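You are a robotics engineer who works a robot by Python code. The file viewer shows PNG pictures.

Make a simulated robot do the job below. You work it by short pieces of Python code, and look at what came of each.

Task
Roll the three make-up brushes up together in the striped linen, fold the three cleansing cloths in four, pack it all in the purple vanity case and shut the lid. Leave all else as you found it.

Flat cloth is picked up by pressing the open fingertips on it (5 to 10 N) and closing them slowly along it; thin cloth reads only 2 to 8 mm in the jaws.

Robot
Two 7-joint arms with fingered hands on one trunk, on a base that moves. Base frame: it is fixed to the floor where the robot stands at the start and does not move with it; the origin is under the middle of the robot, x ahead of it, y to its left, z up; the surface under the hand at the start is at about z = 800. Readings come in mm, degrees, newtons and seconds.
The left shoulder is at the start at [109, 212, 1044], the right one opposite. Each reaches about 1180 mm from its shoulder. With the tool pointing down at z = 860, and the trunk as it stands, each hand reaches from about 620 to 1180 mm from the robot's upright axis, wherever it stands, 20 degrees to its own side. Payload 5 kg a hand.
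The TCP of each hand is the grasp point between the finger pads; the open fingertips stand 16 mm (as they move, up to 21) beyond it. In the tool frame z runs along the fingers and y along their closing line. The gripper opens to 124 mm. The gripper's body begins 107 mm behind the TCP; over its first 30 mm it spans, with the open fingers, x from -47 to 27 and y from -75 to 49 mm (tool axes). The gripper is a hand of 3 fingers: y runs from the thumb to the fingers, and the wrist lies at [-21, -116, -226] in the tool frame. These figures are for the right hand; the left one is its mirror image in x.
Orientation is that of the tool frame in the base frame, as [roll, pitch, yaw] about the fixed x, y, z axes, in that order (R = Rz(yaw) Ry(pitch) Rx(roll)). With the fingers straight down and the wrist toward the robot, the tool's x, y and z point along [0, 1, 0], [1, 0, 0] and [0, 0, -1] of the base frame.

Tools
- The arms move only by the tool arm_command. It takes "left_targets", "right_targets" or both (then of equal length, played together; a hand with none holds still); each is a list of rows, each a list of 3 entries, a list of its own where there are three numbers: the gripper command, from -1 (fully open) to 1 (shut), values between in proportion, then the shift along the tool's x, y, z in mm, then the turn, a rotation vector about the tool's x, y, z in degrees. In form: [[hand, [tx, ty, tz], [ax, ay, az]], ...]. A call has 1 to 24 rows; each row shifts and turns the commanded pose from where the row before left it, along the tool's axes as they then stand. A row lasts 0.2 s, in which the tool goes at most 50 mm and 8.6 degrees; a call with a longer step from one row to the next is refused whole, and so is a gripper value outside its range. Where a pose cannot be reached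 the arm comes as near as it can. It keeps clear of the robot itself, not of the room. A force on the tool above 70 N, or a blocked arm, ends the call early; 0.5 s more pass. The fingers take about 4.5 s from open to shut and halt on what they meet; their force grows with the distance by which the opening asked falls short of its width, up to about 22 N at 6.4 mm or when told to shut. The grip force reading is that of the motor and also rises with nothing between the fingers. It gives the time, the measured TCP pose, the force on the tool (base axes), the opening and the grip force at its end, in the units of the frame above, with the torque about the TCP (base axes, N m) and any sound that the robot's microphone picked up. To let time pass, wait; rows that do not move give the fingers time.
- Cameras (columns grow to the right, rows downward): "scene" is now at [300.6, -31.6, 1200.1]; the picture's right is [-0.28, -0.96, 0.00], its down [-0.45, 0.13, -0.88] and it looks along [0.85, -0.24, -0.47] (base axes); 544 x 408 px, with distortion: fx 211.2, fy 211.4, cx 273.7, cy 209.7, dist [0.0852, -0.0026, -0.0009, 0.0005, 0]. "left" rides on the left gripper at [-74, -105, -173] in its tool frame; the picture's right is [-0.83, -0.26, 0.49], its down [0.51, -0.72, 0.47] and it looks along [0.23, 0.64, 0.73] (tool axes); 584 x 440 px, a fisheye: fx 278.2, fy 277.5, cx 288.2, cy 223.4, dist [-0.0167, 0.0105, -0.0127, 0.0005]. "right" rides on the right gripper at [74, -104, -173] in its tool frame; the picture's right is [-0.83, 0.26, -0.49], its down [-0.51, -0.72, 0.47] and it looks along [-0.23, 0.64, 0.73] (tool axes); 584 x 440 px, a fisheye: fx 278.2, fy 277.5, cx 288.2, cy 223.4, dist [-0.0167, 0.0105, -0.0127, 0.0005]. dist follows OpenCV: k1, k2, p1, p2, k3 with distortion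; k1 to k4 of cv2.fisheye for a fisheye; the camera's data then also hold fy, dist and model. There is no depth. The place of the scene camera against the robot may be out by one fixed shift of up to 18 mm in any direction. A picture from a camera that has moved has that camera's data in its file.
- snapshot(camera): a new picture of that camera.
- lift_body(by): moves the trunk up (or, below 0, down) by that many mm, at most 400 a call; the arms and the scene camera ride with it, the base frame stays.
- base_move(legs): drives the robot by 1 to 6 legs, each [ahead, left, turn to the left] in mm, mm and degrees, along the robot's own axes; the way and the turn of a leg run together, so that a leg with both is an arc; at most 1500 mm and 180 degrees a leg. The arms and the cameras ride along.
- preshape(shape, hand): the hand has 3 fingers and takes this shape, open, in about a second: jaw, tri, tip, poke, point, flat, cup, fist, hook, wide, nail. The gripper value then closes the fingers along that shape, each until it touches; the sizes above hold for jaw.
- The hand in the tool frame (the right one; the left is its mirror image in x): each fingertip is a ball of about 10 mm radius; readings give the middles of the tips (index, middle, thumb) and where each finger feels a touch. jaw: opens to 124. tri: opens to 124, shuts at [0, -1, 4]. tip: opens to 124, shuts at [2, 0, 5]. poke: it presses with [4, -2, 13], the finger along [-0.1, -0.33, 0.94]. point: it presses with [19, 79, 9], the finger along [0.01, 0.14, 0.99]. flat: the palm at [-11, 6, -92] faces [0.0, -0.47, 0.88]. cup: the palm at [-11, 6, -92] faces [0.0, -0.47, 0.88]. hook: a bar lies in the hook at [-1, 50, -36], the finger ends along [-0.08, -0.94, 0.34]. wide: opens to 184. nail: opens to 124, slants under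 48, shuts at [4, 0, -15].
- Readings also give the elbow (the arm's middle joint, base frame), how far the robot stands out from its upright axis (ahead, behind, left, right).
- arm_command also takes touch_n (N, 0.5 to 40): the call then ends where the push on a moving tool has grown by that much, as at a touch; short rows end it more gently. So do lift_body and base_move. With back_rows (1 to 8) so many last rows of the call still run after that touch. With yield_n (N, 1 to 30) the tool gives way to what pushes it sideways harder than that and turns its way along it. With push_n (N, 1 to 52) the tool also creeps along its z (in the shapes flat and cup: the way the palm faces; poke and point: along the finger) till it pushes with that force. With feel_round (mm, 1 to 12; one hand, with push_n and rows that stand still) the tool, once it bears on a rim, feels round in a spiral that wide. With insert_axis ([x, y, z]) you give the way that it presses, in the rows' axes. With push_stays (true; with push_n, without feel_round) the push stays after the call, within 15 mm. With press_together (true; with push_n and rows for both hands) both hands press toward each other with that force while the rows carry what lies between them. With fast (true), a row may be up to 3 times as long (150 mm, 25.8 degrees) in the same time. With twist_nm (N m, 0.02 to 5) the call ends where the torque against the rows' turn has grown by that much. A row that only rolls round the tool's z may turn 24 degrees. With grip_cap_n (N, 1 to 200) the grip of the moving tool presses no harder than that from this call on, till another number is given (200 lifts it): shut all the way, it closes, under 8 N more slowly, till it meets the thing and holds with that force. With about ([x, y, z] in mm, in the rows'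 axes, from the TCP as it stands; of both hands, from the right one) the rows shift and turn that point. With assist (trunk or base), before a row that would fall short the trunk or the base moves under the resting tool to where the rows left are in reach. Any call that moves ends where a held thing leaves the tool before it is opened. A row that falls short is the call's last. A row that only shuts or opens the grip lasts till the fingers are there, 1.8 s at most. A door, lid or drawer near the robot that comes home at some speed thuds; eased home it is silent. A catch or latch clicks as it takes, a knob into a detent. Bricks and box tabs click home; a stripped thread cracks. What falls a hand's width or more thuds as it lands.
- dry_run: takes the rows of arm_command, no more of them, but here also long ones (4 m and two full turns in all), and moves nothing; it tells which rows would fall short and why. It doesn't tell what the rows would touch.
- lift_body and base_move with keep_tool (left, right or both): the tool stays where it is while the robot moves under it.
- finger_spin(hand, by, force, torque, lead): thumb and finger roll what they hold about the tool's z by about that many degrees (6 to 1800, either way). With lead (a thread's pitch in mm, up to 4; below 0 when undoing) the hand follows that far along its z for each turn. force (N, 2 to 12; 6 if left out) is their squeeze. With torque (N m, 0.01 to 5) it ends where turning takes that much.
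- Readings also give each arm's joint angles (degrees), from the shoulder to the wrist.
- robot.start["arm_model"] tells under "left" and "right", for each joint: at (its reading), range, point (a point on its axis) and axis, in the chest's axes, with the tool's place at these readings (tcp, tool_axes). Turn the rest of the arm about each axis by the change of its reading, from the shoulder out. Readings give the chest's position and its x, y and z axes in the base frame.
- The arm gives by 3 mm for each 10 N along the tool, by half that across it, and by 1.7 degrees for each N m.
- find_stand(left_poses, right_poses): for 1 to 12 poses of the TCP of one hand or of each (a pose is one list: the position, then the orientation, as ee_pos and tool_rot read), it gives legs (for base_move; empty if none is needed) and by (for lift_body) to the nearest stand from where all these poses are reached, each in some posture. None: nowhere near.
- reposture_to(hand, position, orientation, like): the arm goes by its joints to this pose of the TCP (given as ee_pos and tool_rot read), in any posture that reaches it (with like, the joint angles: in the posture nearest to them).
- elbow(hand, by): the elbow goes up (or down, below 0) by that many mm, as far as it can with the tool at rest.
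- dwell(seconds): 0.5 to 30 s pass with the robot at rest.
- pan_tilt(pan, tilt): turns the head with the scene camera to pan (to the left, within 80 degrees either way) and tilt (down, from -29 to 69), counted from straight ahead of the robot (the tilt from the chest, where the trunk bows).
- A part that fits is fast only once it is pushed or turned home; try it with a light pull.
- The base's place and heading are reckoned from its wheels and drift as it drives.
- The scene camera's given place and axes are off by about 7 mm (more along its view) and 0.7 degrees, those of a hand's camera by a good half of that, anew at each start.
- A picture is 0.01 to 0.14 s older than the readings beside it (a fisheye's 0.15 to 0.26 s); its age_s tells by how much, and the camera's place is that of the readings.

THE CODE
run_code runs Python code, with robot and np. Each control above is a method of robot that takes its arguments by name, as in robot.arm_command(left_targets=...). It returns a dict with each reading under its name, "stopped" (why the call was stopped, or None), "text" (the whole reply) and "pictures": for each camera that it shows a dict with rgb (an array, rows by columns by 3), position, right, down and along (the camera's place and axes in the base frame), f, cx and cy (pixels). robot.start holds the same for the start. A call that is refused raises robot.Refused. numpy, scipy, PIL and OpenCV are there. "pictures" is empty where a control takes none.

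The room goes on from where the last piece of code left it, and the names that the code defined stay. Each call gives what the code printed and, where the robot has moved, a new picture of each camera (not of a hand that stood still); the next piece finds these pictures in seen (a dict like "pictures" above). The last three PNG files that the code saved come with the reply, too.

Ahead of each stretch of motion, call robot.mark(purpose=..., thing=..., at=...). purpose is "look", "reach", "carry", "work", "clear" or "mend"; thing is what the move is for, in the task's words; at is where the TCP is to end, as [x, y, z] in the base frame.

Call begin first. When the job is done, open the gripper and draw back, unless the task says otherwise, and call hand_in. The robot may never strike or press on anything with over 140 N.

Request:
begin()

```text
The code runs in /workdir/runs/start0.
t: 0.0
left_ee_pos: [728.1, 117.9, 1001.3]
left_tool_rot: [-179.6, 0.0, 90.2]
left_wrist_force: [0.0, 0.0, 0.0]
left_ft_torque: [0.0, 0.0, 0.0]
left_gripper_width: 123.8
left_grip_force: 0.1
left_shape: jaw
left_fingertips: [[-9.3, 70.8, 4.1], [16.4, 71.8, 4.6], [0.1, -72.0, 1.7]]
left_joint angles: [128.9, 44.6, -66.4, 117.1, 66.3, -98.3, 65.6]
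left_elbow: [472.0, 524.0, 1062.0]
right_ee_pos: [656.7, -456.5, 946.0]
right_tool_rot: [-179.6, 0.0, 89.8]
right_wrist_force: [0.0, 0.0, 0.0]
right_ft_torque: [0.0, 0.0, 0.0]
right_gripper_width: 123.8
right_grip_force: 0.3
right_shape: jaw
right_fingertips: [[8.8, 70.8, 3.6], [-16.7, 72.0, 4.8], [0.4, -71.5, 1.9]]
right_joint angles: [36.9, 132.0, -9.8, 119.8, 102.6, -29.1, 34.2]
right_elbow: [151.9, -571.2, 1358.9]
trunk travel left (down, up): [-233.0, 331.0]
robot x, y, heading: [3.0, -0.8, 0.1]
stands out: [820.0, 300.0, 610.0, 660.0]
chest position: [92.8, -0.1, 1056.4]
chest axes: [[0.7853, 0.0, -0.6192], [-0.0001, 1.0, 0.0], [0.6192, 0.0, 0.7853]]
head pan, tilt: [-16.1, 27.8]
at 0 s; pictures: scene, right, left
```

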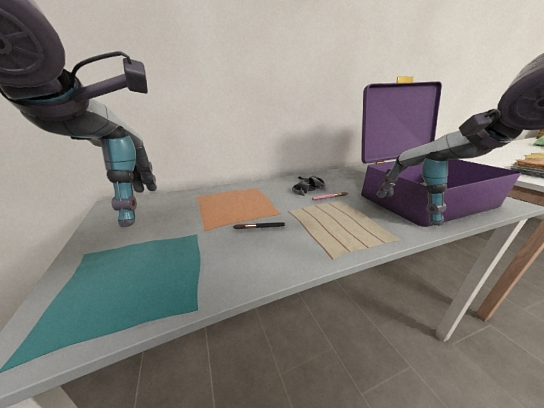

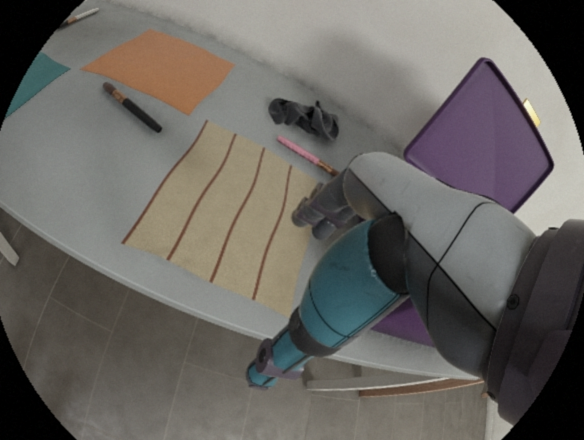

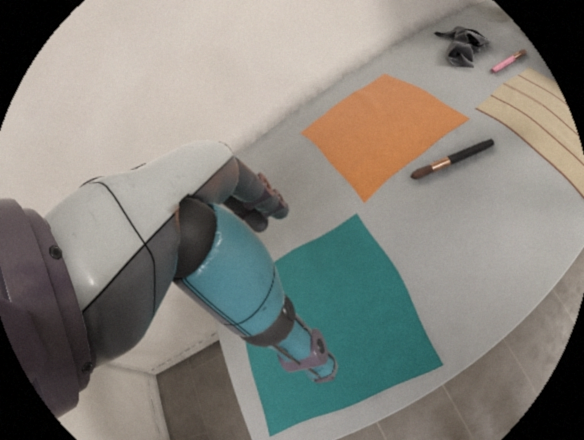

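```python
import numpy as np, cv2
from PIL import Image
print(robot.start.keys())
for k,v in robot.start['pictures'].items():
    print(k,{a:(b if a!='rgb' else b.shape) for a,b in v.items()})
print(robot.start['arm_model'])
def save(pic,name,scale=2,crop=None):
    im=pic['rgb'] if isinstance(pic,dict) else pic
    if crop is not None:
        x0,y0,x1,y1=crop; im=im[y0:y1,x0:x1]
    im=cv2.resize(im,None,fx=scale,fy=scale,interpolation=cv2.INTER_CUBIC)
    Image.fromarray(im).save(name)
P0=robot.start['pictures']
save(P0['scene'],'s.png',3);save(P0['right'],'r.png',2.5);save(P0['left'],'l.png',2.5)
```

```text
dict_keys(['stopped', 'text', 't', 'left_ee_pos', 'left_tool_rot', 'left_wrist_force', 'left_ft_torque', 'left_gripper_width', 'left_grip_force', 'left_shape', 'left_fingertips', 'left_joint angles', 'left_elbow', 'right_ee_pos', 'right_tool_rot', 'right_wrist_force', 'right_ft_torque', 'right_gripper_width', 'right_grip_force', 'right_shape', 'right_fingertips', 'right_joint angles', 'right_elbow', 'trunk travel left (down, up)', 'robot x, y, heading', 'stands out', 'chest position', 'chest axes', 'head pan, tilt', 'pictures', 'arm_model'])
scene {'position': array([ 300.6,  -31.6, 1200.1]), 'right': array([-0.2768, -0.9609,  0.    ]), 'down': array([-0.4482,  0.1291, -0.8846]), 'along': array([ 0.85  , -0.2448, -0.4664]), 'f': 211.2, 'cx': 273.7, 'cy': 209.7, 'fy': 211.4, 'dist': array([ 0.0852, -0.0026, -0.0009,  0.0005,  0.    ]), 'model': 'radial', 'age_s': 0.041, 'rgb': (408, 544, 3)}
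right {'position': array([ 554.4, -382.4, 1119.6]), 'right': array([ 0.262 , -0.8314,  0.4899]), 'down': array([-0.7275, -0.5037, -0.4658]), 'along': array([ 0.6341, -0.2344, -0.7369]), 'f': 278.2, 'cx': 288.2, 'cy': 223.4, 'fy': 277.5, 'dist': array([-0.0167,  0.0105, -0.0127,  0.0005]), 'model': 'fisheye', 'age_s': 0.178, 'rgb': (440, 584, 3)}
left {'position': array([ 624.8,   42.7, 1175.1]), 'right': array([-0.2628, -0.8303, -0.4915]), 'down': array([-0.7263,  0.5056, -0.4657]), 'along': array([ 0.6352,  0.2346, -0.7359]), 'f': 278.2, 'cx': 288.2, 'cy': 223.4, 'fy': 277.5, 'dist': array([-0.0167,  0.0105, -0.0127,  0.0005]), 'model': 'fisheye', 'age_s': 0.166, 'rgb': (440, 584, 3)}
{'left': {'at': [128.86, 44.64, -66.41, 117.08, 66.27, -98.26, 65.61], 'range': [[-66.0, 170.0], [-23.0, 147.0], [-147.0, 147.0], [2.0, 144.0], [-164.0, 164.0], [-115.0, 115.0], [-172.0, 172.0]], 'point': [[20.0, 127.9, 0.0], [20.0, 211.7, 0.0], [99.5, 312.6, 64.1], [294.1, 524.4, 239.3], [311.7, 409.0, 326.6], [302.9, 138.6, 456.8], [356.0, 138.7, 442.5]], 'axis': [[0.0, -1.0, 0.0], [-0.6274, 0.0, 0.7787], [-0.5541, -0.7026, -0.4464], [0.7939, -0.2847, -0.5372], [0.0293, 0.9005, -0.4339], [-0.2365, -0.4155, -0.8783], [-0.9653, -0.0024, 0.261]], 'slides': [False, False, False, False, False, False, False], 'tcp': [532.8, 117.7, 350.0], 'tool_axes': [[-0.003, 1.0, -0.0021], [0.7894, 0.0037, 0.6139], [0.6139, 0.0002, -0.7894]]}, 'right': {'at': [36.87, 131.99, -9.84, 119.76, 102.56, -29.07, 34.2], 'range': [[-66.0, 170.0], [-23.0, 147.0], [-147.0, 147.0], [2.0, 144.0], [-164.0, 164.0], [-115.0, 115.0], [-172.0, 172.0]], 'point': [[20.0, -128.0, 0.0], [20.0, -211.7, 0.0], [-37.6, -318.4, 76.8], [-141.0, -571.4, 273.6], [-3.9, -558.5, 321.5], [281.3, -477.6, 369.4], [334.3, -477.7, 355.0]], 'axis':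 [[0.0, -1.0, 0.0], [-0.8, 0.0, -0.6], [-0.4014, -0.7433, 0.5352], [-0.3027, 0.6592, 0.6884], [0.9497, 0.2696, 0.1594], [0.1444, -0.8286, 0.5409], [0.9651, -0.0028, -0.262]], 'slides': [False, False, False, False, False, False, False], 'tcp': [511.1, -456.8, 262.3], 'tool_axes': [[0.0034, 1.0, 0.0019], [0.79, -0.0039, 0.6131], [0.6131, -0.0006, -0.79]]}}
at 0 s; pictures: s.png, r.png, l.png
```

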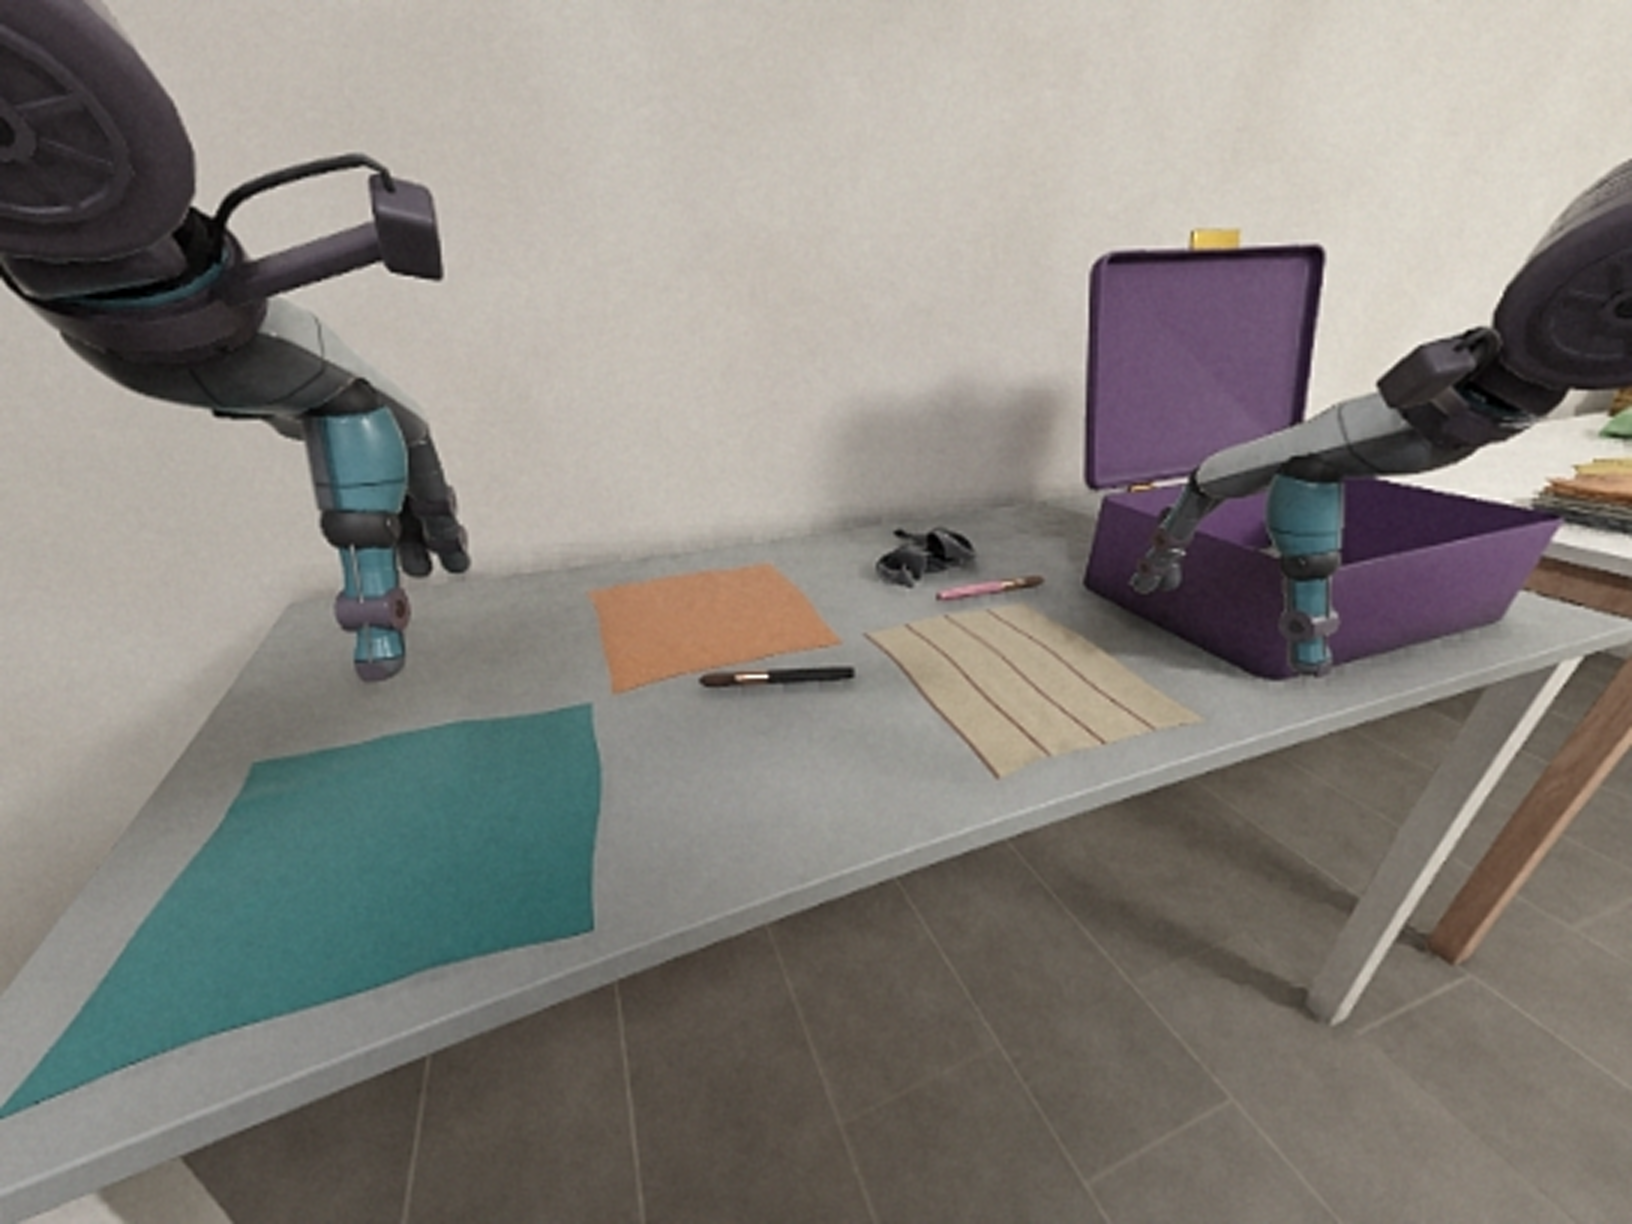

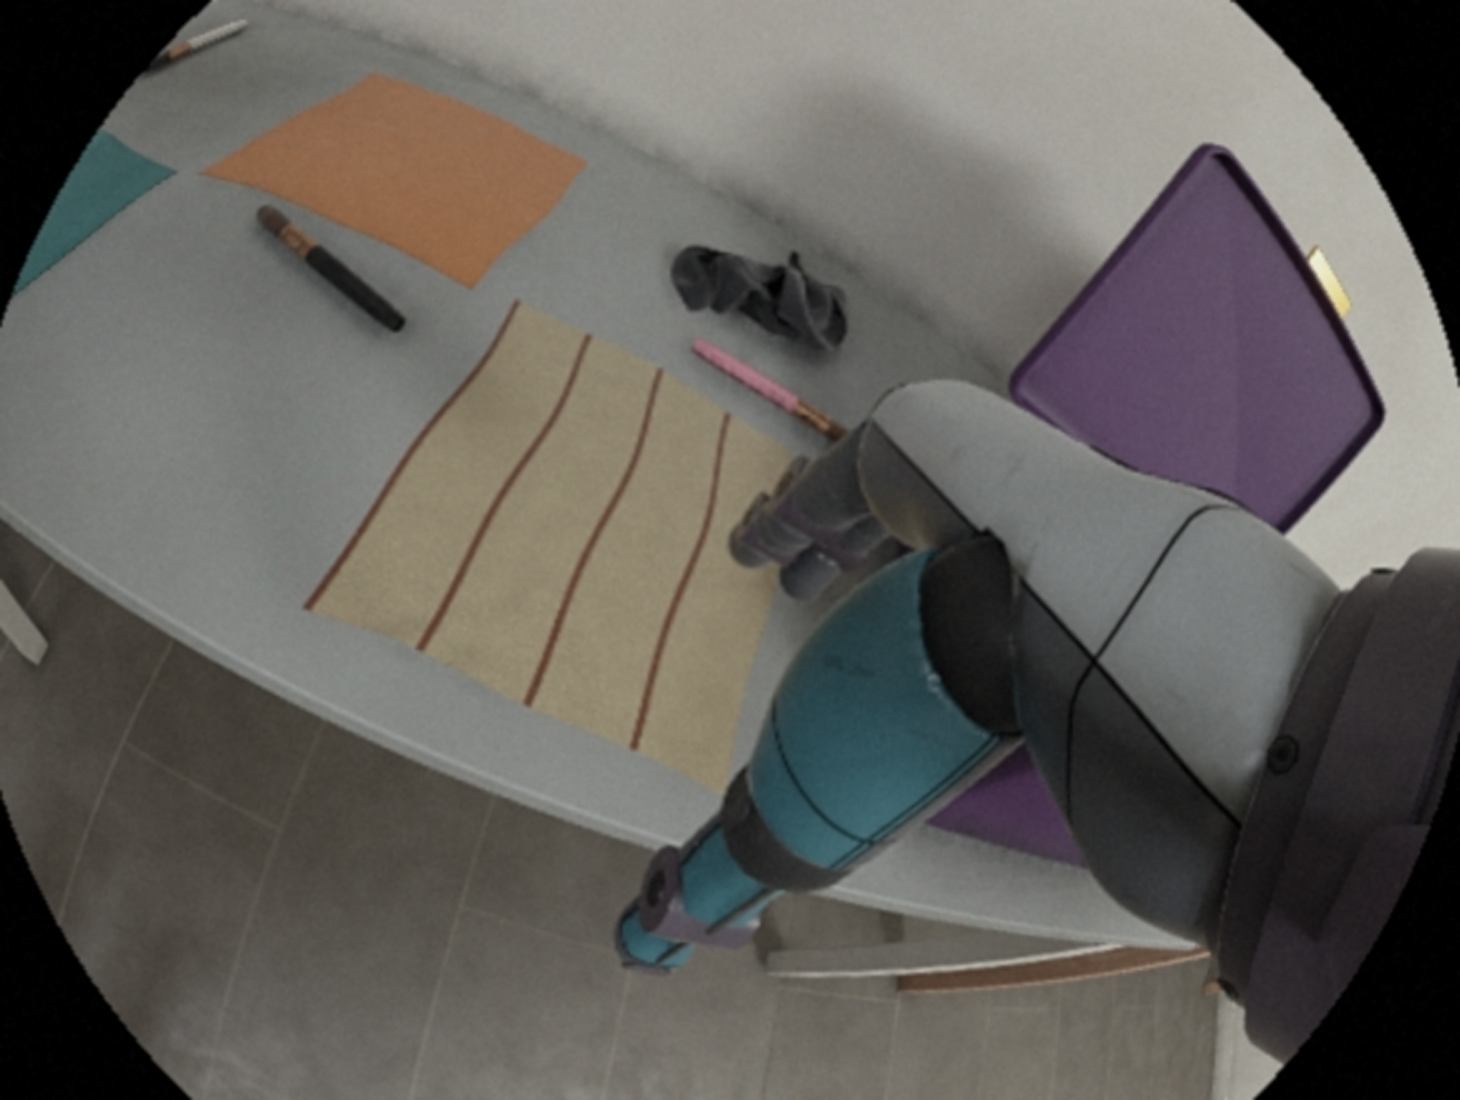

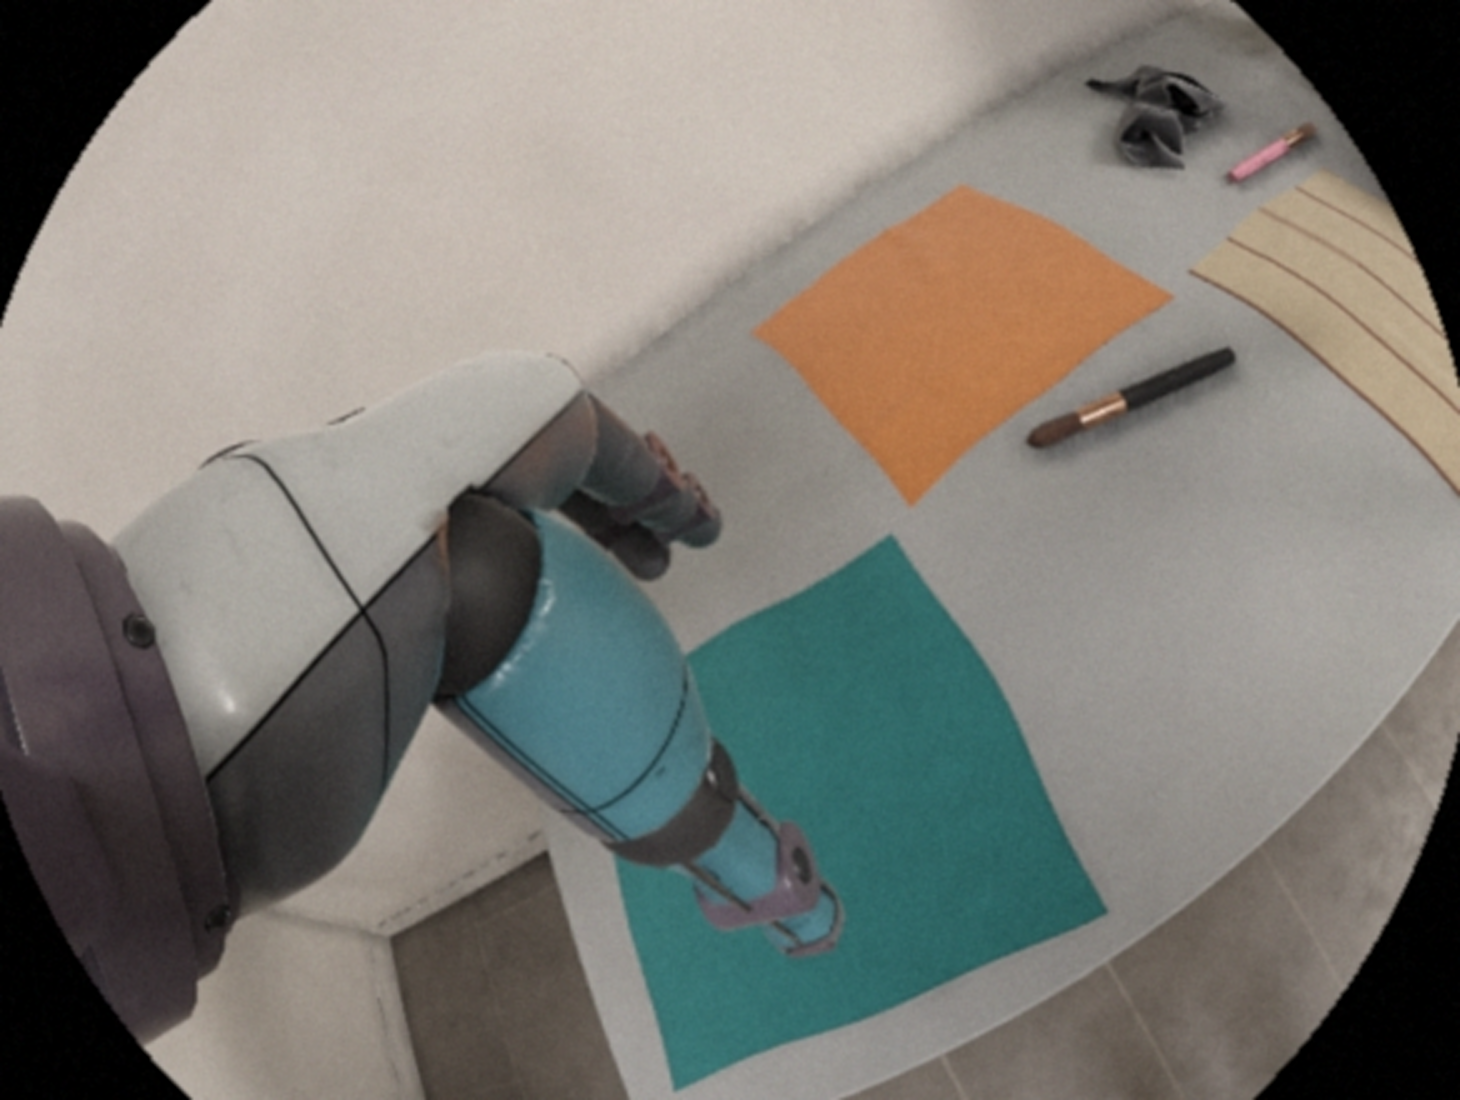

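```python
def Kof(p): return np.array([[p['f'],0,p['cx']],[0,p.get('fy',p['f']),p['cy']],[0,0,1.]])
def Rof(p): return np.array([p['right'],p['down'],p['along']],float)
def proj(p,X):
    X=np.atleast_2d(np.array(X,float)); c=(X-p['position'])@Rof(p).T
    d=np.array(p['dist'],float)
    if p['model']=='fisheye':
        r=np.hypot(c[:,0],c[:,1]); th=np.arctan2(r,c[:,2])
        td=th*(1+d[0]*th**2+d[1]*th**4+d[2]*th**6+d[3]*th**8)
        u=td*c[:,0]/np.maximum(r,1e-9); v=td*c[:,1]/np.maximum(r,1e-9)
        bad=th>1.25
    else:
        z=np.maximum(c[:,2],1e-6); x=c[:,0]/z;y=c[:,1]/z;r2=x*x+y*y
        k=1+d[0]*r2+d[1]*r2**2+d[4]*r2**3
        u=x*k+2*d[2]*x*y+d[3]*(r2+2*x*x); v=y*k+d[2]*(r2+2*y*y)+2*d[3]*x*y
        bad=(c[:,2]<=0)|(r2>5)
    out=np.stack([u*p['f']+p['cx'],v*p['fy']+p['cy']],1); out[bad]=-1e4
    return out
def ray(p,uv):
    uv=np.array(uv,float).reshape(-1,1,2)
    if p['model']=='fisheye':
        n=cv2.fisheye.undistortPoints(uv,Kof(p),np.array(p['dist'],float))
    else:
        n=cv2.undistortPointsIter(uv,Kof(p),np.array(p['dist'],float),None,None,(cv2.TERM_CRITERIA_COUNT|cv2.TERM_CRITERIA_EPS,100,1e-9))
    n=n.reshape(-1,2); d=np.c_[n,np.ones(len(n))]@Rof(p)
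    return d/np.linalg.norm(d,axis=1,keepdims=True)
def onz(p,uv,z=800):
    d=ray(p,uv); t=(z-p['position'][2])/d[:,2]
    return p['position']+d*t[:,None]
def tri(obs):
    A=np.zeros((3,3));b=np.zeros(3)
    ds=[]
    for p,uv in obs:
        d=ray(p,uv)[0]; M=np.eye(3)-np.outer(d,d); A+=M;b+=M@p['position']; ds.append((M,p['position']))
    X=np.linalg.solve(A,b)
    return X,[round(float(np.linalg.norm(M@(X-o))),1) for M,o in ds]
def top(p,xr=(500,1250),yr=(-950,450),z=800,s=1.0,grid=100,name=None):
    xs=np.arange(xr[1],xr[0],-1/s); ys=np.arange(yr[1],yr[0],-1/s)
    Y,X=np.meshgrid(ys,xs)
    uv=proj(p,np.stack([X.ravel(),Y.ravel(),np.full(X.size,z)],1)).astype(np.float32)
    im=cv2.remap(p['rgb'],uv[:,0].reshape(X.shape),uv[:,1].reshape(X.shape),cv2.INTER_CUBIC)
    im=np.ascontiguousarray(im)
    if grid:
        ov=im.copy()
        for x in range(int(np.ceil(xr[0]/grid)*grid),xr[1],grid):
            r=int(round((xr[1]-x)*s)); cv2.line(ov,(0,r),(im.shape[1],r),(255,255,0),1); cv2.putText(im,str(x),(2,r-2),0,0.45,(255,0,0),1);cv2.putText(ov,str(x),(2,r-2),0,0.45,(255,0,0),1)
        for y in range(int(np.ceil(yr[0]/grid)*grid),yr[1],grid):
            c=int(round((yr[1]-y)*s)); cv2.line(ov,(c,0),(c,im.shape[0]),(255,255,0),1); cv2.putText(im,str(y),(c+2,12),0,0.45,(255,0,0),1); cv2.putText(ov,str(y),(c+2,12),0,0.45,(255,0,0),1)
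        im=cv2.addWeighted(im,0.7,ov,0.3,0)
    if name: Image.fromarray(im).save(name)
    return im
top(P0['scene'],name='s.png');top(P0['right'],name='r.png');top(P0['left'],name='l.png')
S,Rr,L=P0['scene'],P0['right'],P0['left']
def px(u,v,s): return ((u+.5)/s-.5,(v+.5)/s-.5)
print('orange nearR',tri([(S,px(842,642,3)),(Rr,px(472,289,2.5)),(L,px(1174,297,2.5))]))
print('orange nearL',tri([(S,px(614,693,3)),(Rr,px(200,174,2.5)),(L,px(912,507,2.5))]))
print('orange farR',tri([(S,px(769,564,3)),(Rr,px(587,162,2.5)),(L,px(963,184,2.5))]))
print('orange farL',tri([(S,px(589,593,3)),(Rr,px(373,72,2.5)),(L,px(752,332,2.5))]))
print('teal farR',tri([(S,px(592,703,3)),(Rr,px(177,172,2.5)),(L,px(892,534,2.5))]))
print('teal nearR',tri([(S,px(594,931,3)),(L,px(1108,912,2.5))]))
print('linen farL',tri([(S,px(864,634,3)),(Rr,px(517,300,2.5)),(L,px(1189,271,2.5))]))
print('linen nearL',tri([(S,px(999,779,3)),(Rr,px(306,607,2.5))]))
```

```text
orange nearR (array([ 933.54761856, -240.06865   ,  810.9348487 ]), [19.2, 15.2, 7.8])
orange nearL (array([899.1595966 ,  21.79071901, 809.51120717]), [17.8, 14.8, 5.7])
orange farR (array([1199.17684379, -207.51057314,  809.67888671]), [22.9, 17.8, 6.8])
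orange farL (array([1163.38083112,   54.31628514,  810.16279482]), [21.2, 16.8, 6.0])
teal farR (array([889.66407442,  42.93509211, 808.14224292]), [17.2, 14.3, 5.1])
teal nearR (array([621.22728435,  35.44539004, 820.48508564]), [1.2, 1.2])
linen farL (array([ 947.1048884 , -271.81370014,  810.95155403]), [18.6, 14.4, 8.1])
linen nearL (array([ 665.36484011, -300.13976731,  826.19085421]), [6.6, 6.6])
at 0 s; pictures: s.png, r.png, l.png
```

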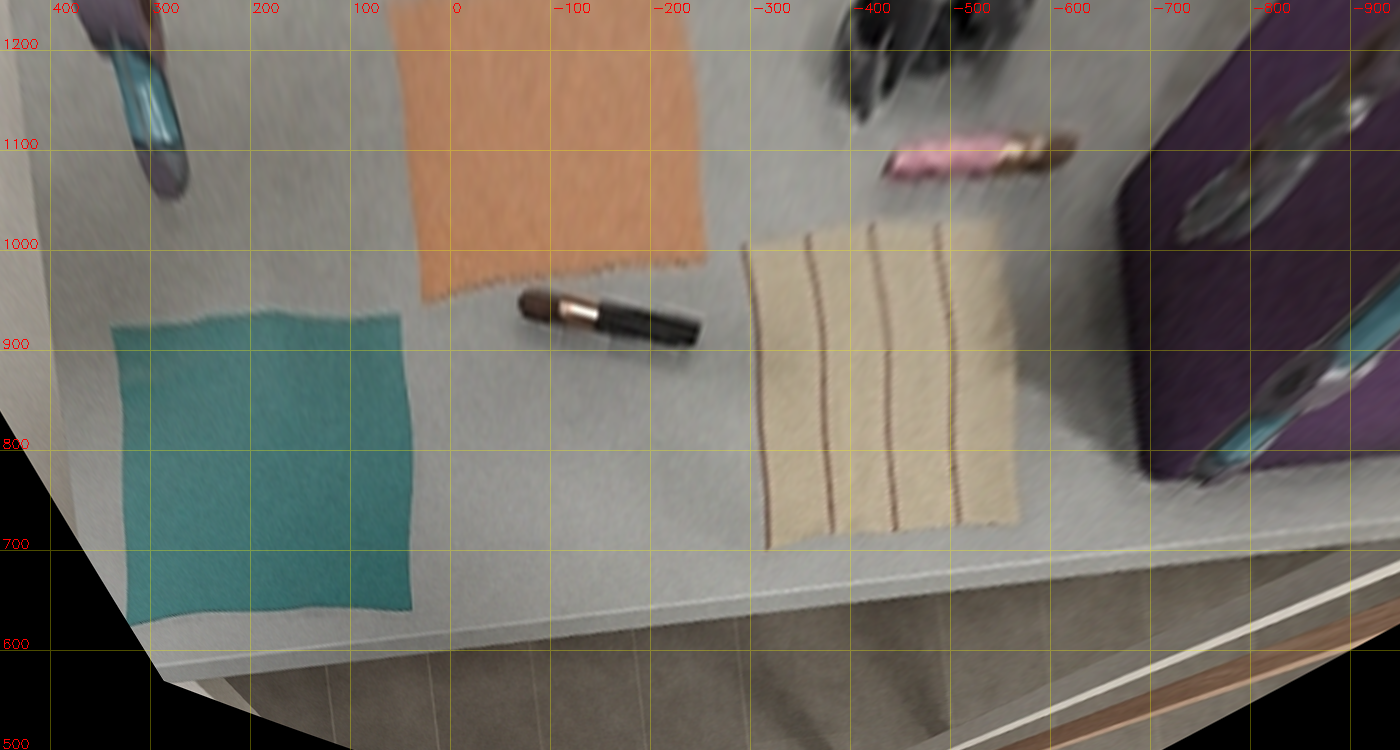

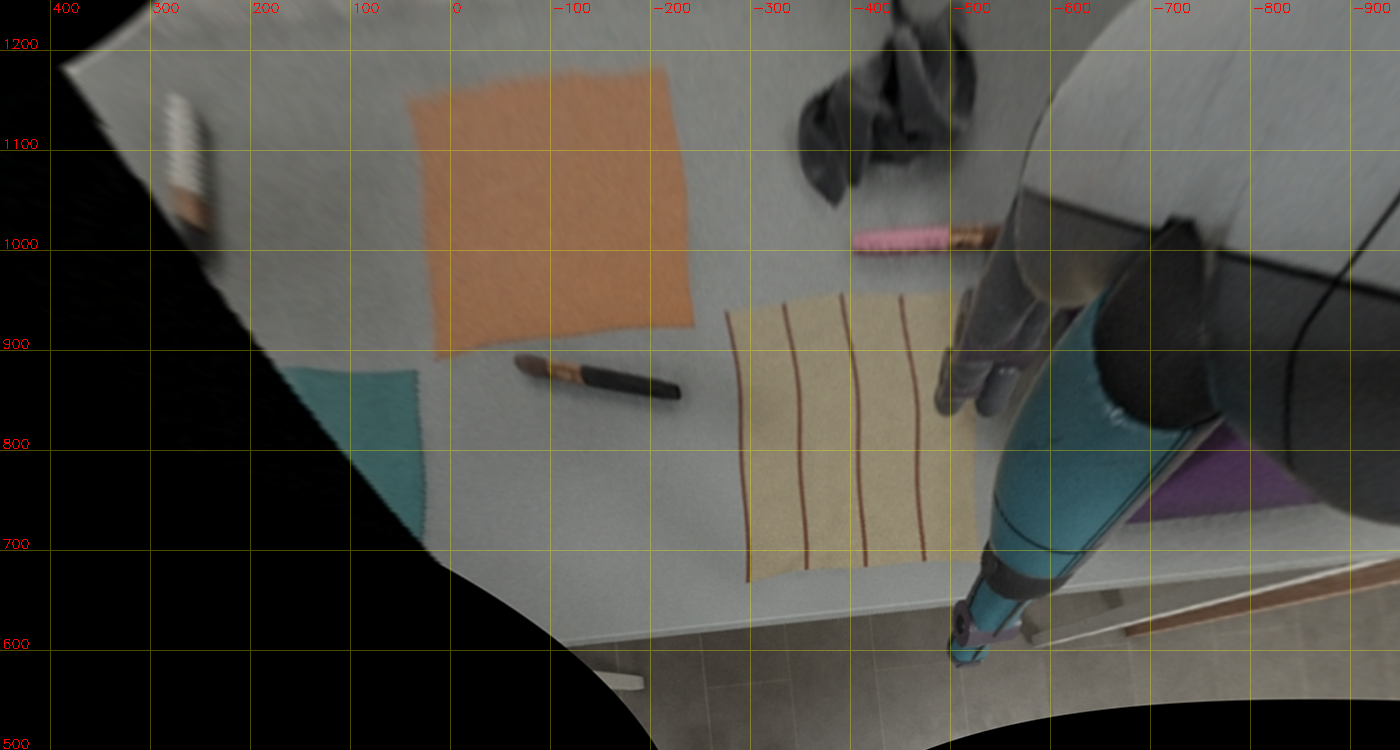

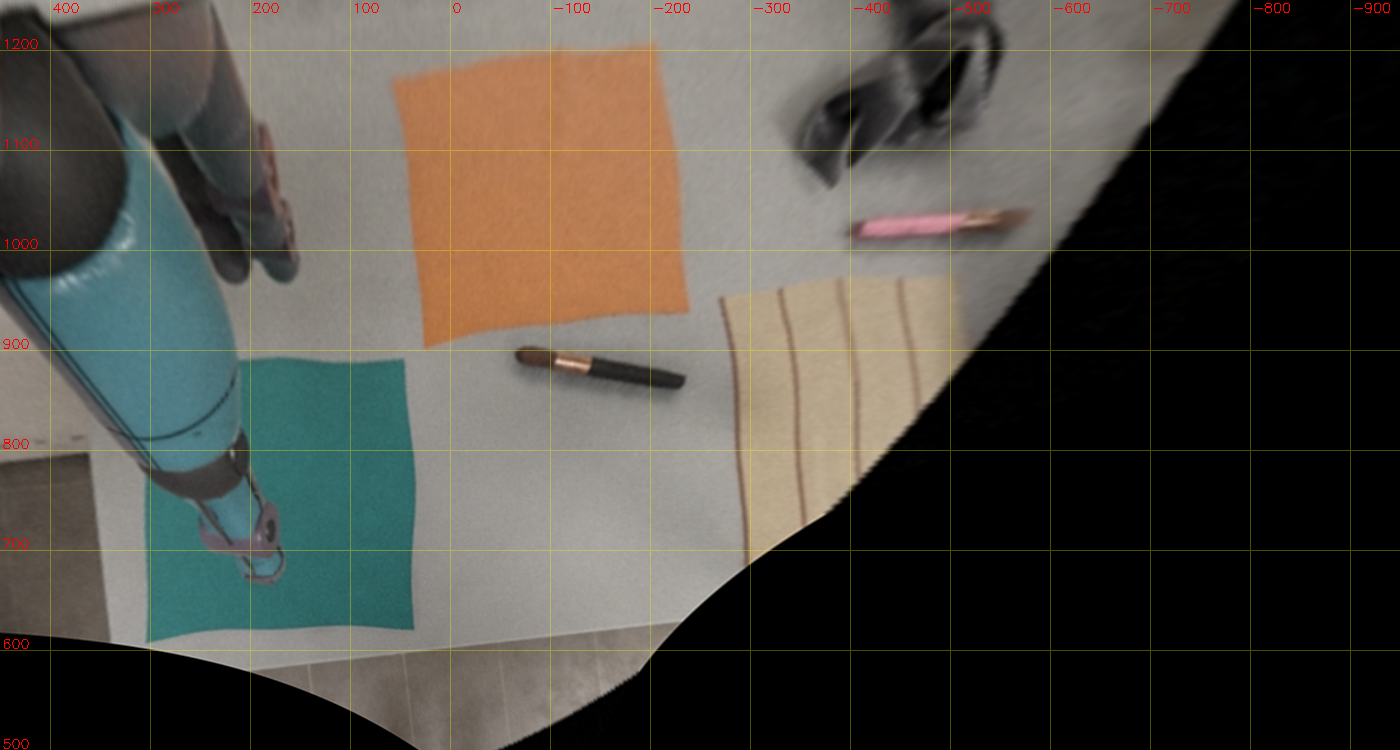

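```python
from scipy.optimize import least_squares
from scipy.spatial.transform import Rotation as Rot
def adj(p,dp,rv):
    q=dict(p); R=Rot.from_rotvec(np.radians(rv)).as_matrix()
    q['position']=p['position']+np.array(dp)
    for k in('right','down','along'): q[k]=R@p[k]
    return q
obs={
'oNR':dict(S=px(842,642,3),R=px(472,289,2.5),L=px(1174,297,2.5)),
'oNL':dict(S=px(614,693,3),R=px(200,174,2.5),L=px(912,507,2.5)),
'oFR':dict(S=px(769,564,3),R=px(587,162,2.5),L=px(963,184,2.5)),
'oFL':dict(S=px(589,593,3),R=px(373,72,2.5),L=px(752,332,2.5)),
'tFR':dict(S=px(592,703,3),R=px(177,172,2.5),L=px(892,534,2.5)),
'tNR':dict(S=px(594,931,3),L=px(1108,912,2.5)),
'tNL':dict(S=px(0,1117,3),L=px(674,1091,2.5)),
'lFL':dict(S=px(864,634,3),R=px(517,300,2.5),L=px(1189,271,2.5)),
'lNL':dict(S=px(999,779,3),R=px(306,607,2.5)),
's1n':dict(S=px(1051,756,3),R=px(420,650,2.5)),
's2n':dict(S=px(1104,743,3),R=px(527,705,2.5)),
's3n':dict(S=px(1156,729,3),R=px(634,749,2.5)),
's1f':dict(S=px(906,625,3),R=px(589,335,2.5),L=px(1228,238,2.5)),
's2f':dict(S=px(946,615,3),R=px(660,369,2.5),L=px(1259,207,2.5)),
's3f':dict(S=px(989,610,3),R=px(728,414,2.5),L=px(1297,186,2.5)),
}
names=list(obs); cams=dict(S=S,R=Rr,L=L)
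X0=np.array([onz(cams['L' if 'L' in obs[n] else 'R'],obs[n]['L' if 'L' in obs[n] else 'R'])[0][:2] for n in names])
def res(v):
    c={k:adj(cams[k],v[i*6:i*6+3],v[i*6+3:i*6+6]) for i,k in enumerate('SRL')}
    z=v[18]; X=v[19:].reshape(-1,2); r=[]
    for n,x in zip(names,X):
        for k,uv in obs[n].items(): r+=list((proj(c[k],[x[0],x[1],z])[0]-uv)/0.6)
    r+=list(v[0:3]/11)+list(v[3:6]/0.5)+list(v[6:9]/3.5)+list(v[9:12]/0.3)+list(v[12:15]/3.5)+list(v[15:18]/0.3)+[(z-802)/6]
    return np.array(r)
sol=least_squares(res,np.r_[np.zeros(18),802,X0.ravel()]); v=sol.x
np.set_printoptions(precision=1,suppress=True,linewidth=160)
print(np.round(v[:19],2).tolist(),sol.cost)
for n,x in zip(names,v[19:].reshape(-1,2)): print(n,x)
Sc,Rc,Lc=[adj(cams[k],v[i*6:i*6+3],v[i*6+3:i*6+6]) for i,k in enumerate('SRL')]
print('floor corner',onz(Lc,px(390,935,2.5),0),onz(Lc,px(548,850,2.5),0),onz(Lc,px(425,1095,2.5),0))
print('table far L',onz(Sc,px(291,603,3)),onz(Sc,px(700,552,3)),onz(Sc,px(1040,503,3)))
print('case bottom',onz(Sc,px(1086,587,3)),onz(Sc,px(1278,680,3)),onz(Sc,px(1502,622,3)))
print('lid TL',tri([(Sc,px(1098,256,3)),(Rc,px(1212,146,2.5))]))
print('lid TR',tri([(Sc,px(1322,247,3)),(Rc,px(1384,412,2.5))]))
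print('lid BL',tri([(Sc,px(1089,486,3)),(Rc,px(1011,388,2.5))]))
save(S,'s.png',8,(270,150,360,215)); save(Rr,'r.png',8,(250,80,360,185)); save(L,'l.png',8,(420,10,540,90))
```

```text
[4.74, 2.8, -20.92, 0.2, 0.83, -0.19, 0.66, -0.09, 4.46, 0.04, -0.31, 0.21, -1.14, -0.2, -1.23, 0.03, 0.07, -0.17, 798.75] 9.864786101140833
oNR [ 935.3 -239.3]
oNL [899.3  24.4]
oFR [1200.5 -207.2]
oFL [1165.9   56.5]
tFR [888.9  45.2]
tNR [618.8  36.5]
tNL [607.  304.1]
lFL [ 949.5 -271.1]
lNL [ 672.8 -295.2]
s1n [ 686.  -355.8]
s2n [ 689.2 -415.5]
s3n [ 695.2 -475.8]
s1f [ 957.8 -330.6]
s2f [ 968.6 -389.5]
s3f [ 967.1 -451.1]
floor corner [[1098.5 1682.9    0. ]] [[1163.8 1037.6    0. ]] [[ 629.6 1634.2    0. ]]
table far L [[1229.1  408.8  800. ]] [[1276.  -108.5  800. ]] [[1344.6 -770.2  800. ]]
case bottom [[ 989.  -613.7  800. ]] [[ 731.9 -653.6  800. ]] [[ 766.  -997.9  800. ]]
lid TL (array([1105.2, -614.5, 1192.2]), [0.7, 0.7])
lid TR (array([1105. , -946.6, 1192.6]), [0.7, 0.7])
lid BL (array([1037.1, -621.9,  929.3]), [0.5, 0.5])
at 0 s; pictures: s.png, r.png, l.png
```

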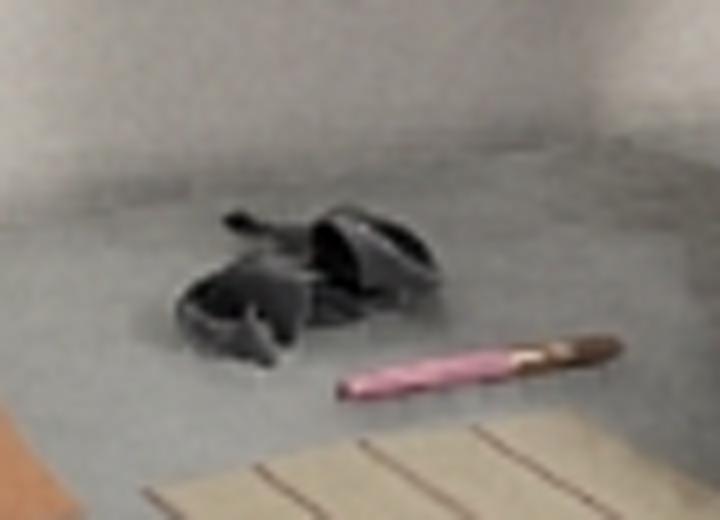

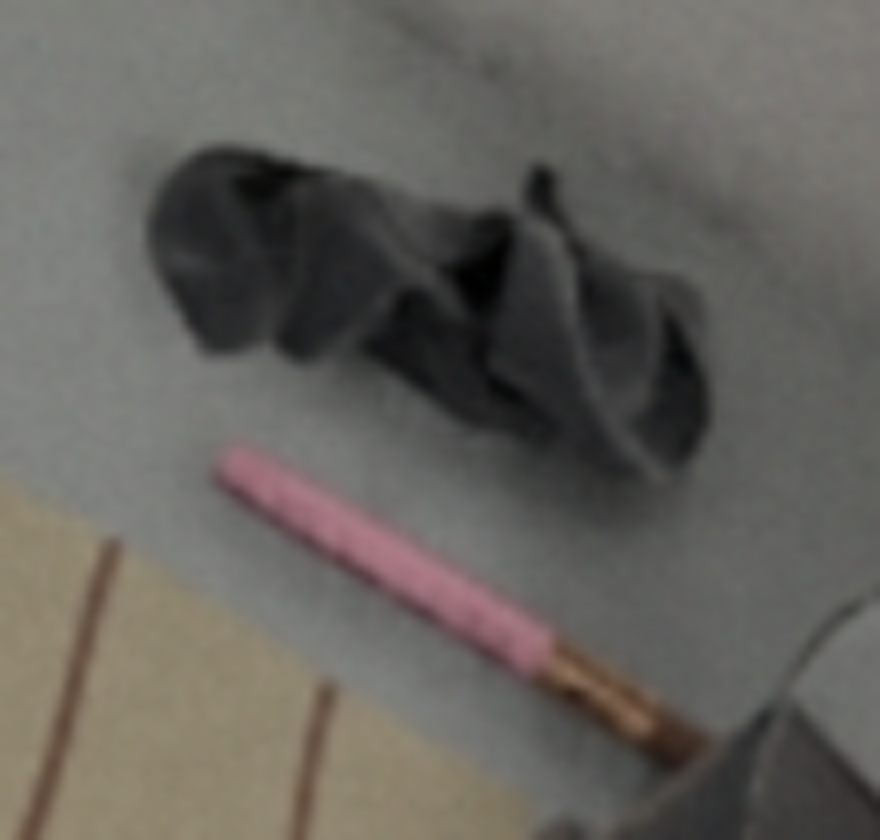

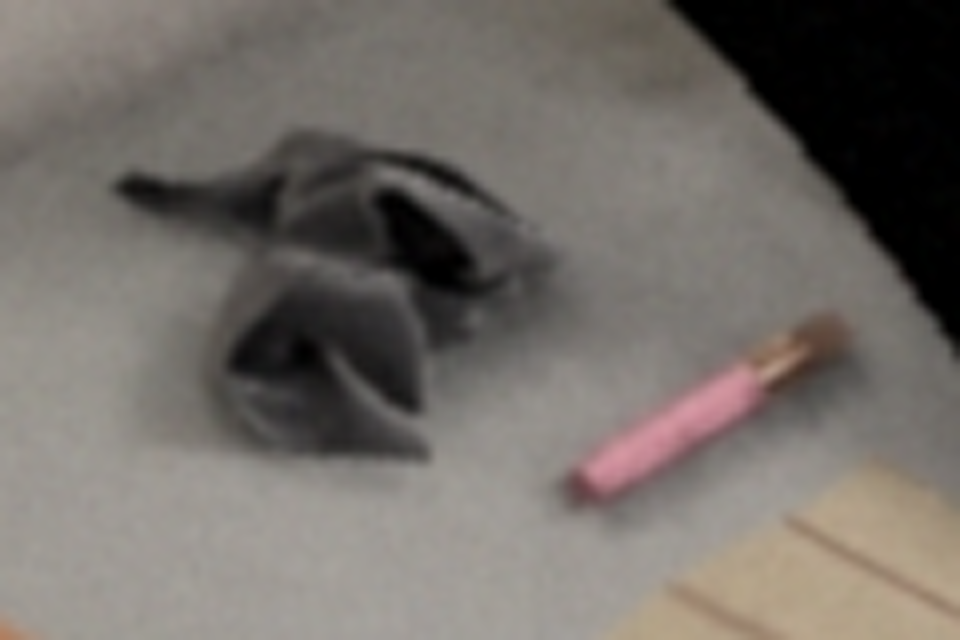

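```python
ST=dict(robot.start)
def upd(r):
    for k,v_ in r.items():
        if k!='pictures': ST[k]=v_
    return r
def Rrpy(rpy): return Rot.from_euler('xyz',rpy,degrees=True).as_matrix()
def rpy(R): return Rot.from_matrix(R).as_euler('xyz',degrees=True)
RD=np.array([[0,1,0],[1,0,0],[0,0,-1.]]).T
def Rv(v): return Rot.from_rotvec(np.radians(np.array(v,float))).as_matrix()
def ori(yaw=0,pitch=0,roll=0):
    # yaw about base z; pitch>0: fingers point toward the finger side (tool +y); roll about the closing line
    return Rv([0,0,yaw])@Rv([0,-pitch,0])@Rv([roll,0,0])@RD
def pose(h): return np.array(ST[h+'_ee_pos'],float),Rrpy(ST[h+'_tool_rot'])
def gcmd(w): return float(np.clip(1-w/62.,-1,1))
GR={'left':-1.,'right':-1.}
def rows_from(p0,R0,seq):
    rows=[];p,R=p0,R0
    for (q,Q,g) in seq:
        t=R.T@(np.array(q,float)-p); a=np.degrees(Rot.from_matrix(R.T@Q).as_rotvec())
        rows.append([float(g),[float(x) for x in t],[float(x) for x in a]]); p,R=np.array(q,float),Q
    return rows
from scipy.spatial.transform import Slerp
from scipy.interpolate import PchipInterpolator
def path(h,wps,n=None,v=40,w=7.5,ease=True,start=None):
    # wps: list of (pos,R,g or None); smooth path through them, returns list of (pos,R,g)
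    p0,R0=start if start is not None else pose(h)
    ps=[p0]+[np.array(a[0],float) for a in wps]; Rs=[R0]
    for a in wps: Rs.append(Rs[-1] if a[1] is None else a[1])
    gs=[GR[h]]
    for a in wps: gs.append(gs[-1] if len(a)<3 or a[2] is None else a[2])
    c=[0]
    for i in range(1,len(ps)):
        ang=np.degrees(Rot.from_matrix(Rs[i-1].T@Rs[i]).magnitude())
        c.append(c[-1]+max(np.linalg.norm(ps[i]-ps[i-1])/v,ang/w,1e-3))
    c=np.array(c); f=PchipInterpolator(c,np.array(ps)); sl=Slerp(c,Rot.from_matrix(np.array(Rs)))
    def make(n):
        u=np.arange(1,n+1)/n
        if ease and n>=4:
            sp=np.ones(n); sp[0]=0.55; sp[-1]=0.4; sp[-2]=0.75; u=np.cumsum(sp)/sp.sum()
        tt=np.clip(u*c[-1],0,c[-1])
        return [(f(t),sl(t).as_matrix(),gs[max(1,int(np.searchsorted(c,t-1e-9)))]) for t in tt]
    m=n or max(1,int(np.ceil(c[-1]+(1.3 if c[-1]>2.7 and ease else 0))))
    while True:
        seq=make(m); rw=rows_from(p0,R0,seq)
        if n or all(np.linalg.norm(r[1])<49.5 and np.linalg.norm(r[2])<8.5 for r in rw): return seq
        m+=1
def brief(r,hs=('left','right')):
    print('t',r.get('t'),'stopped:',r.get('stopped'))
    for h in hs:
        print(' ',h,ST[h+'_ee_pos'],ST[h+'_tool_rot'],'F',ST[h+'_wrist_force'],'w',ST[h+'_gripper_width'],'gf',ST[h+'_grip_force'],'elb',ST[h+'_elbow'])
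def plan(left=None,right=None,**kw):
    d={h:w_ for h,w_ in(('left',left),('right',right)) if w_}
    sq={h:path(h,w_,**kw) for h,w_ in d.items()}
    n=max(len(s) for s in sq.values())
    kw.pop('n',None)
    sq={h:(s if len(s)==n else path(h,d[h],n=n,**kw)) for h,s in sq.items()}
    return sq
def dry(sq):
    a={h+'_targets':rows_from(*pose(h),s if len(s)<=24 else [s[i] for i in np.round(np.linspace(0,len(s)-1,24)).astype(int)]) for h,s in sq.items()}
    r=robot.dry_run(**a); print(r['text']); return r
LAST={}
def run(sq,quiet=False,**kw):
    rw={h:rows_from(*pose(h),s) for h,s in sq.items()}
    n=len(next(iter(rw.values()))); k=int(np.ceil(n/24)); m=int(np.ceil(n/k))
    for i in range(0,n,m):
        r=upd(robot.arm_command(**{h+'_targets':x[i:i+m] for h,x in rw.items()},**kw))
        for h,x in rw.items(): GR[h]=x[i:i+m][-1][0]
        if r['stopped']: break
    LAST['r']=r
    if not quiet: brief(r,list(sq))
    return r
def go(left=None,right=None,v=40,w=7.5,n=None,ease=True,**kw):
    return run(plan(left,right,v=v,w=w,n=n,ease=ease),**kw)
print('white',onz(Rc,px(247,22,2.5),807),onz(Rc,px(186,47,2.5),807),onz(Rc,px(145,70,2.5),807))
print('black',tri([(Lc,px(1235,355,2.5)),(Rc,px(403,326,2.5))]),tri([(Lc,px(1028,441,2.5)),(Rc,px(260,210,2.5))]))
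print('pink',tri([(Lc,px(1229,180,2.5)),(Rc,px(695,345,2.5))]),tri([(Lc,px(1315,128,2.5)),(Sc,px(1045,580,3))]))
print('leg',onz(Sc,px(1335,1022,3),0),onz(Sc,px(1455,962,3),0))
sq=plan(left=[([1040,245,890],ori(-85),gcmd(50))],right=[([720,-330,950],ori(-5),gcmd(50)),([872,-150,890],ori(-9))])
print(len(sq['left'])); dry(sq);
```

```text
white [[1154.   270.9  807. ]] [[1054.3  264.5  807. ]] [[987.1 251.3 807. ]]
black (array([ 859.4, -229.1,  806. ]), [1.2, 1.2]) (array([889.5, -64.5, 805.9]), [0.6, 0.6])
pink (array([1017.1, -402.4,  799. ]), [1.1, 1.1]) (array([1021. , -569.5,  802. ]), [0.8, 0.8])
leg [[  744.  -1097.4     0. ]] [[  781.  -1418.1     0. ]]
13
left hand would fall short: row 12, 13 (row 12: the arm is stretched; short by 12.0 mm and 3.0 degrees; no clear posture reaches the last pose from here; it does with the base 100.0 mm ahead and 0.0 to the left; it does with the tool turned by [3.0, -30.0, 0.0] degrees about the base axes; with assist the robot looks for a place from which the rows are in reach)
left fingertips at the last pose, as now bent (base frame): [[1037.0, 173.0, 886.0], [1062.0, 175.0, 885.0], [1034.0, 317.0, 888.0]]
right fingertips at the last pose, as now bent (base frame): [[944.0, -153.0, 886.0], [941.0, -178.0, 885.0], [801.0, -139.0, 888.0]]
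at 0 s; pictures: scene
```

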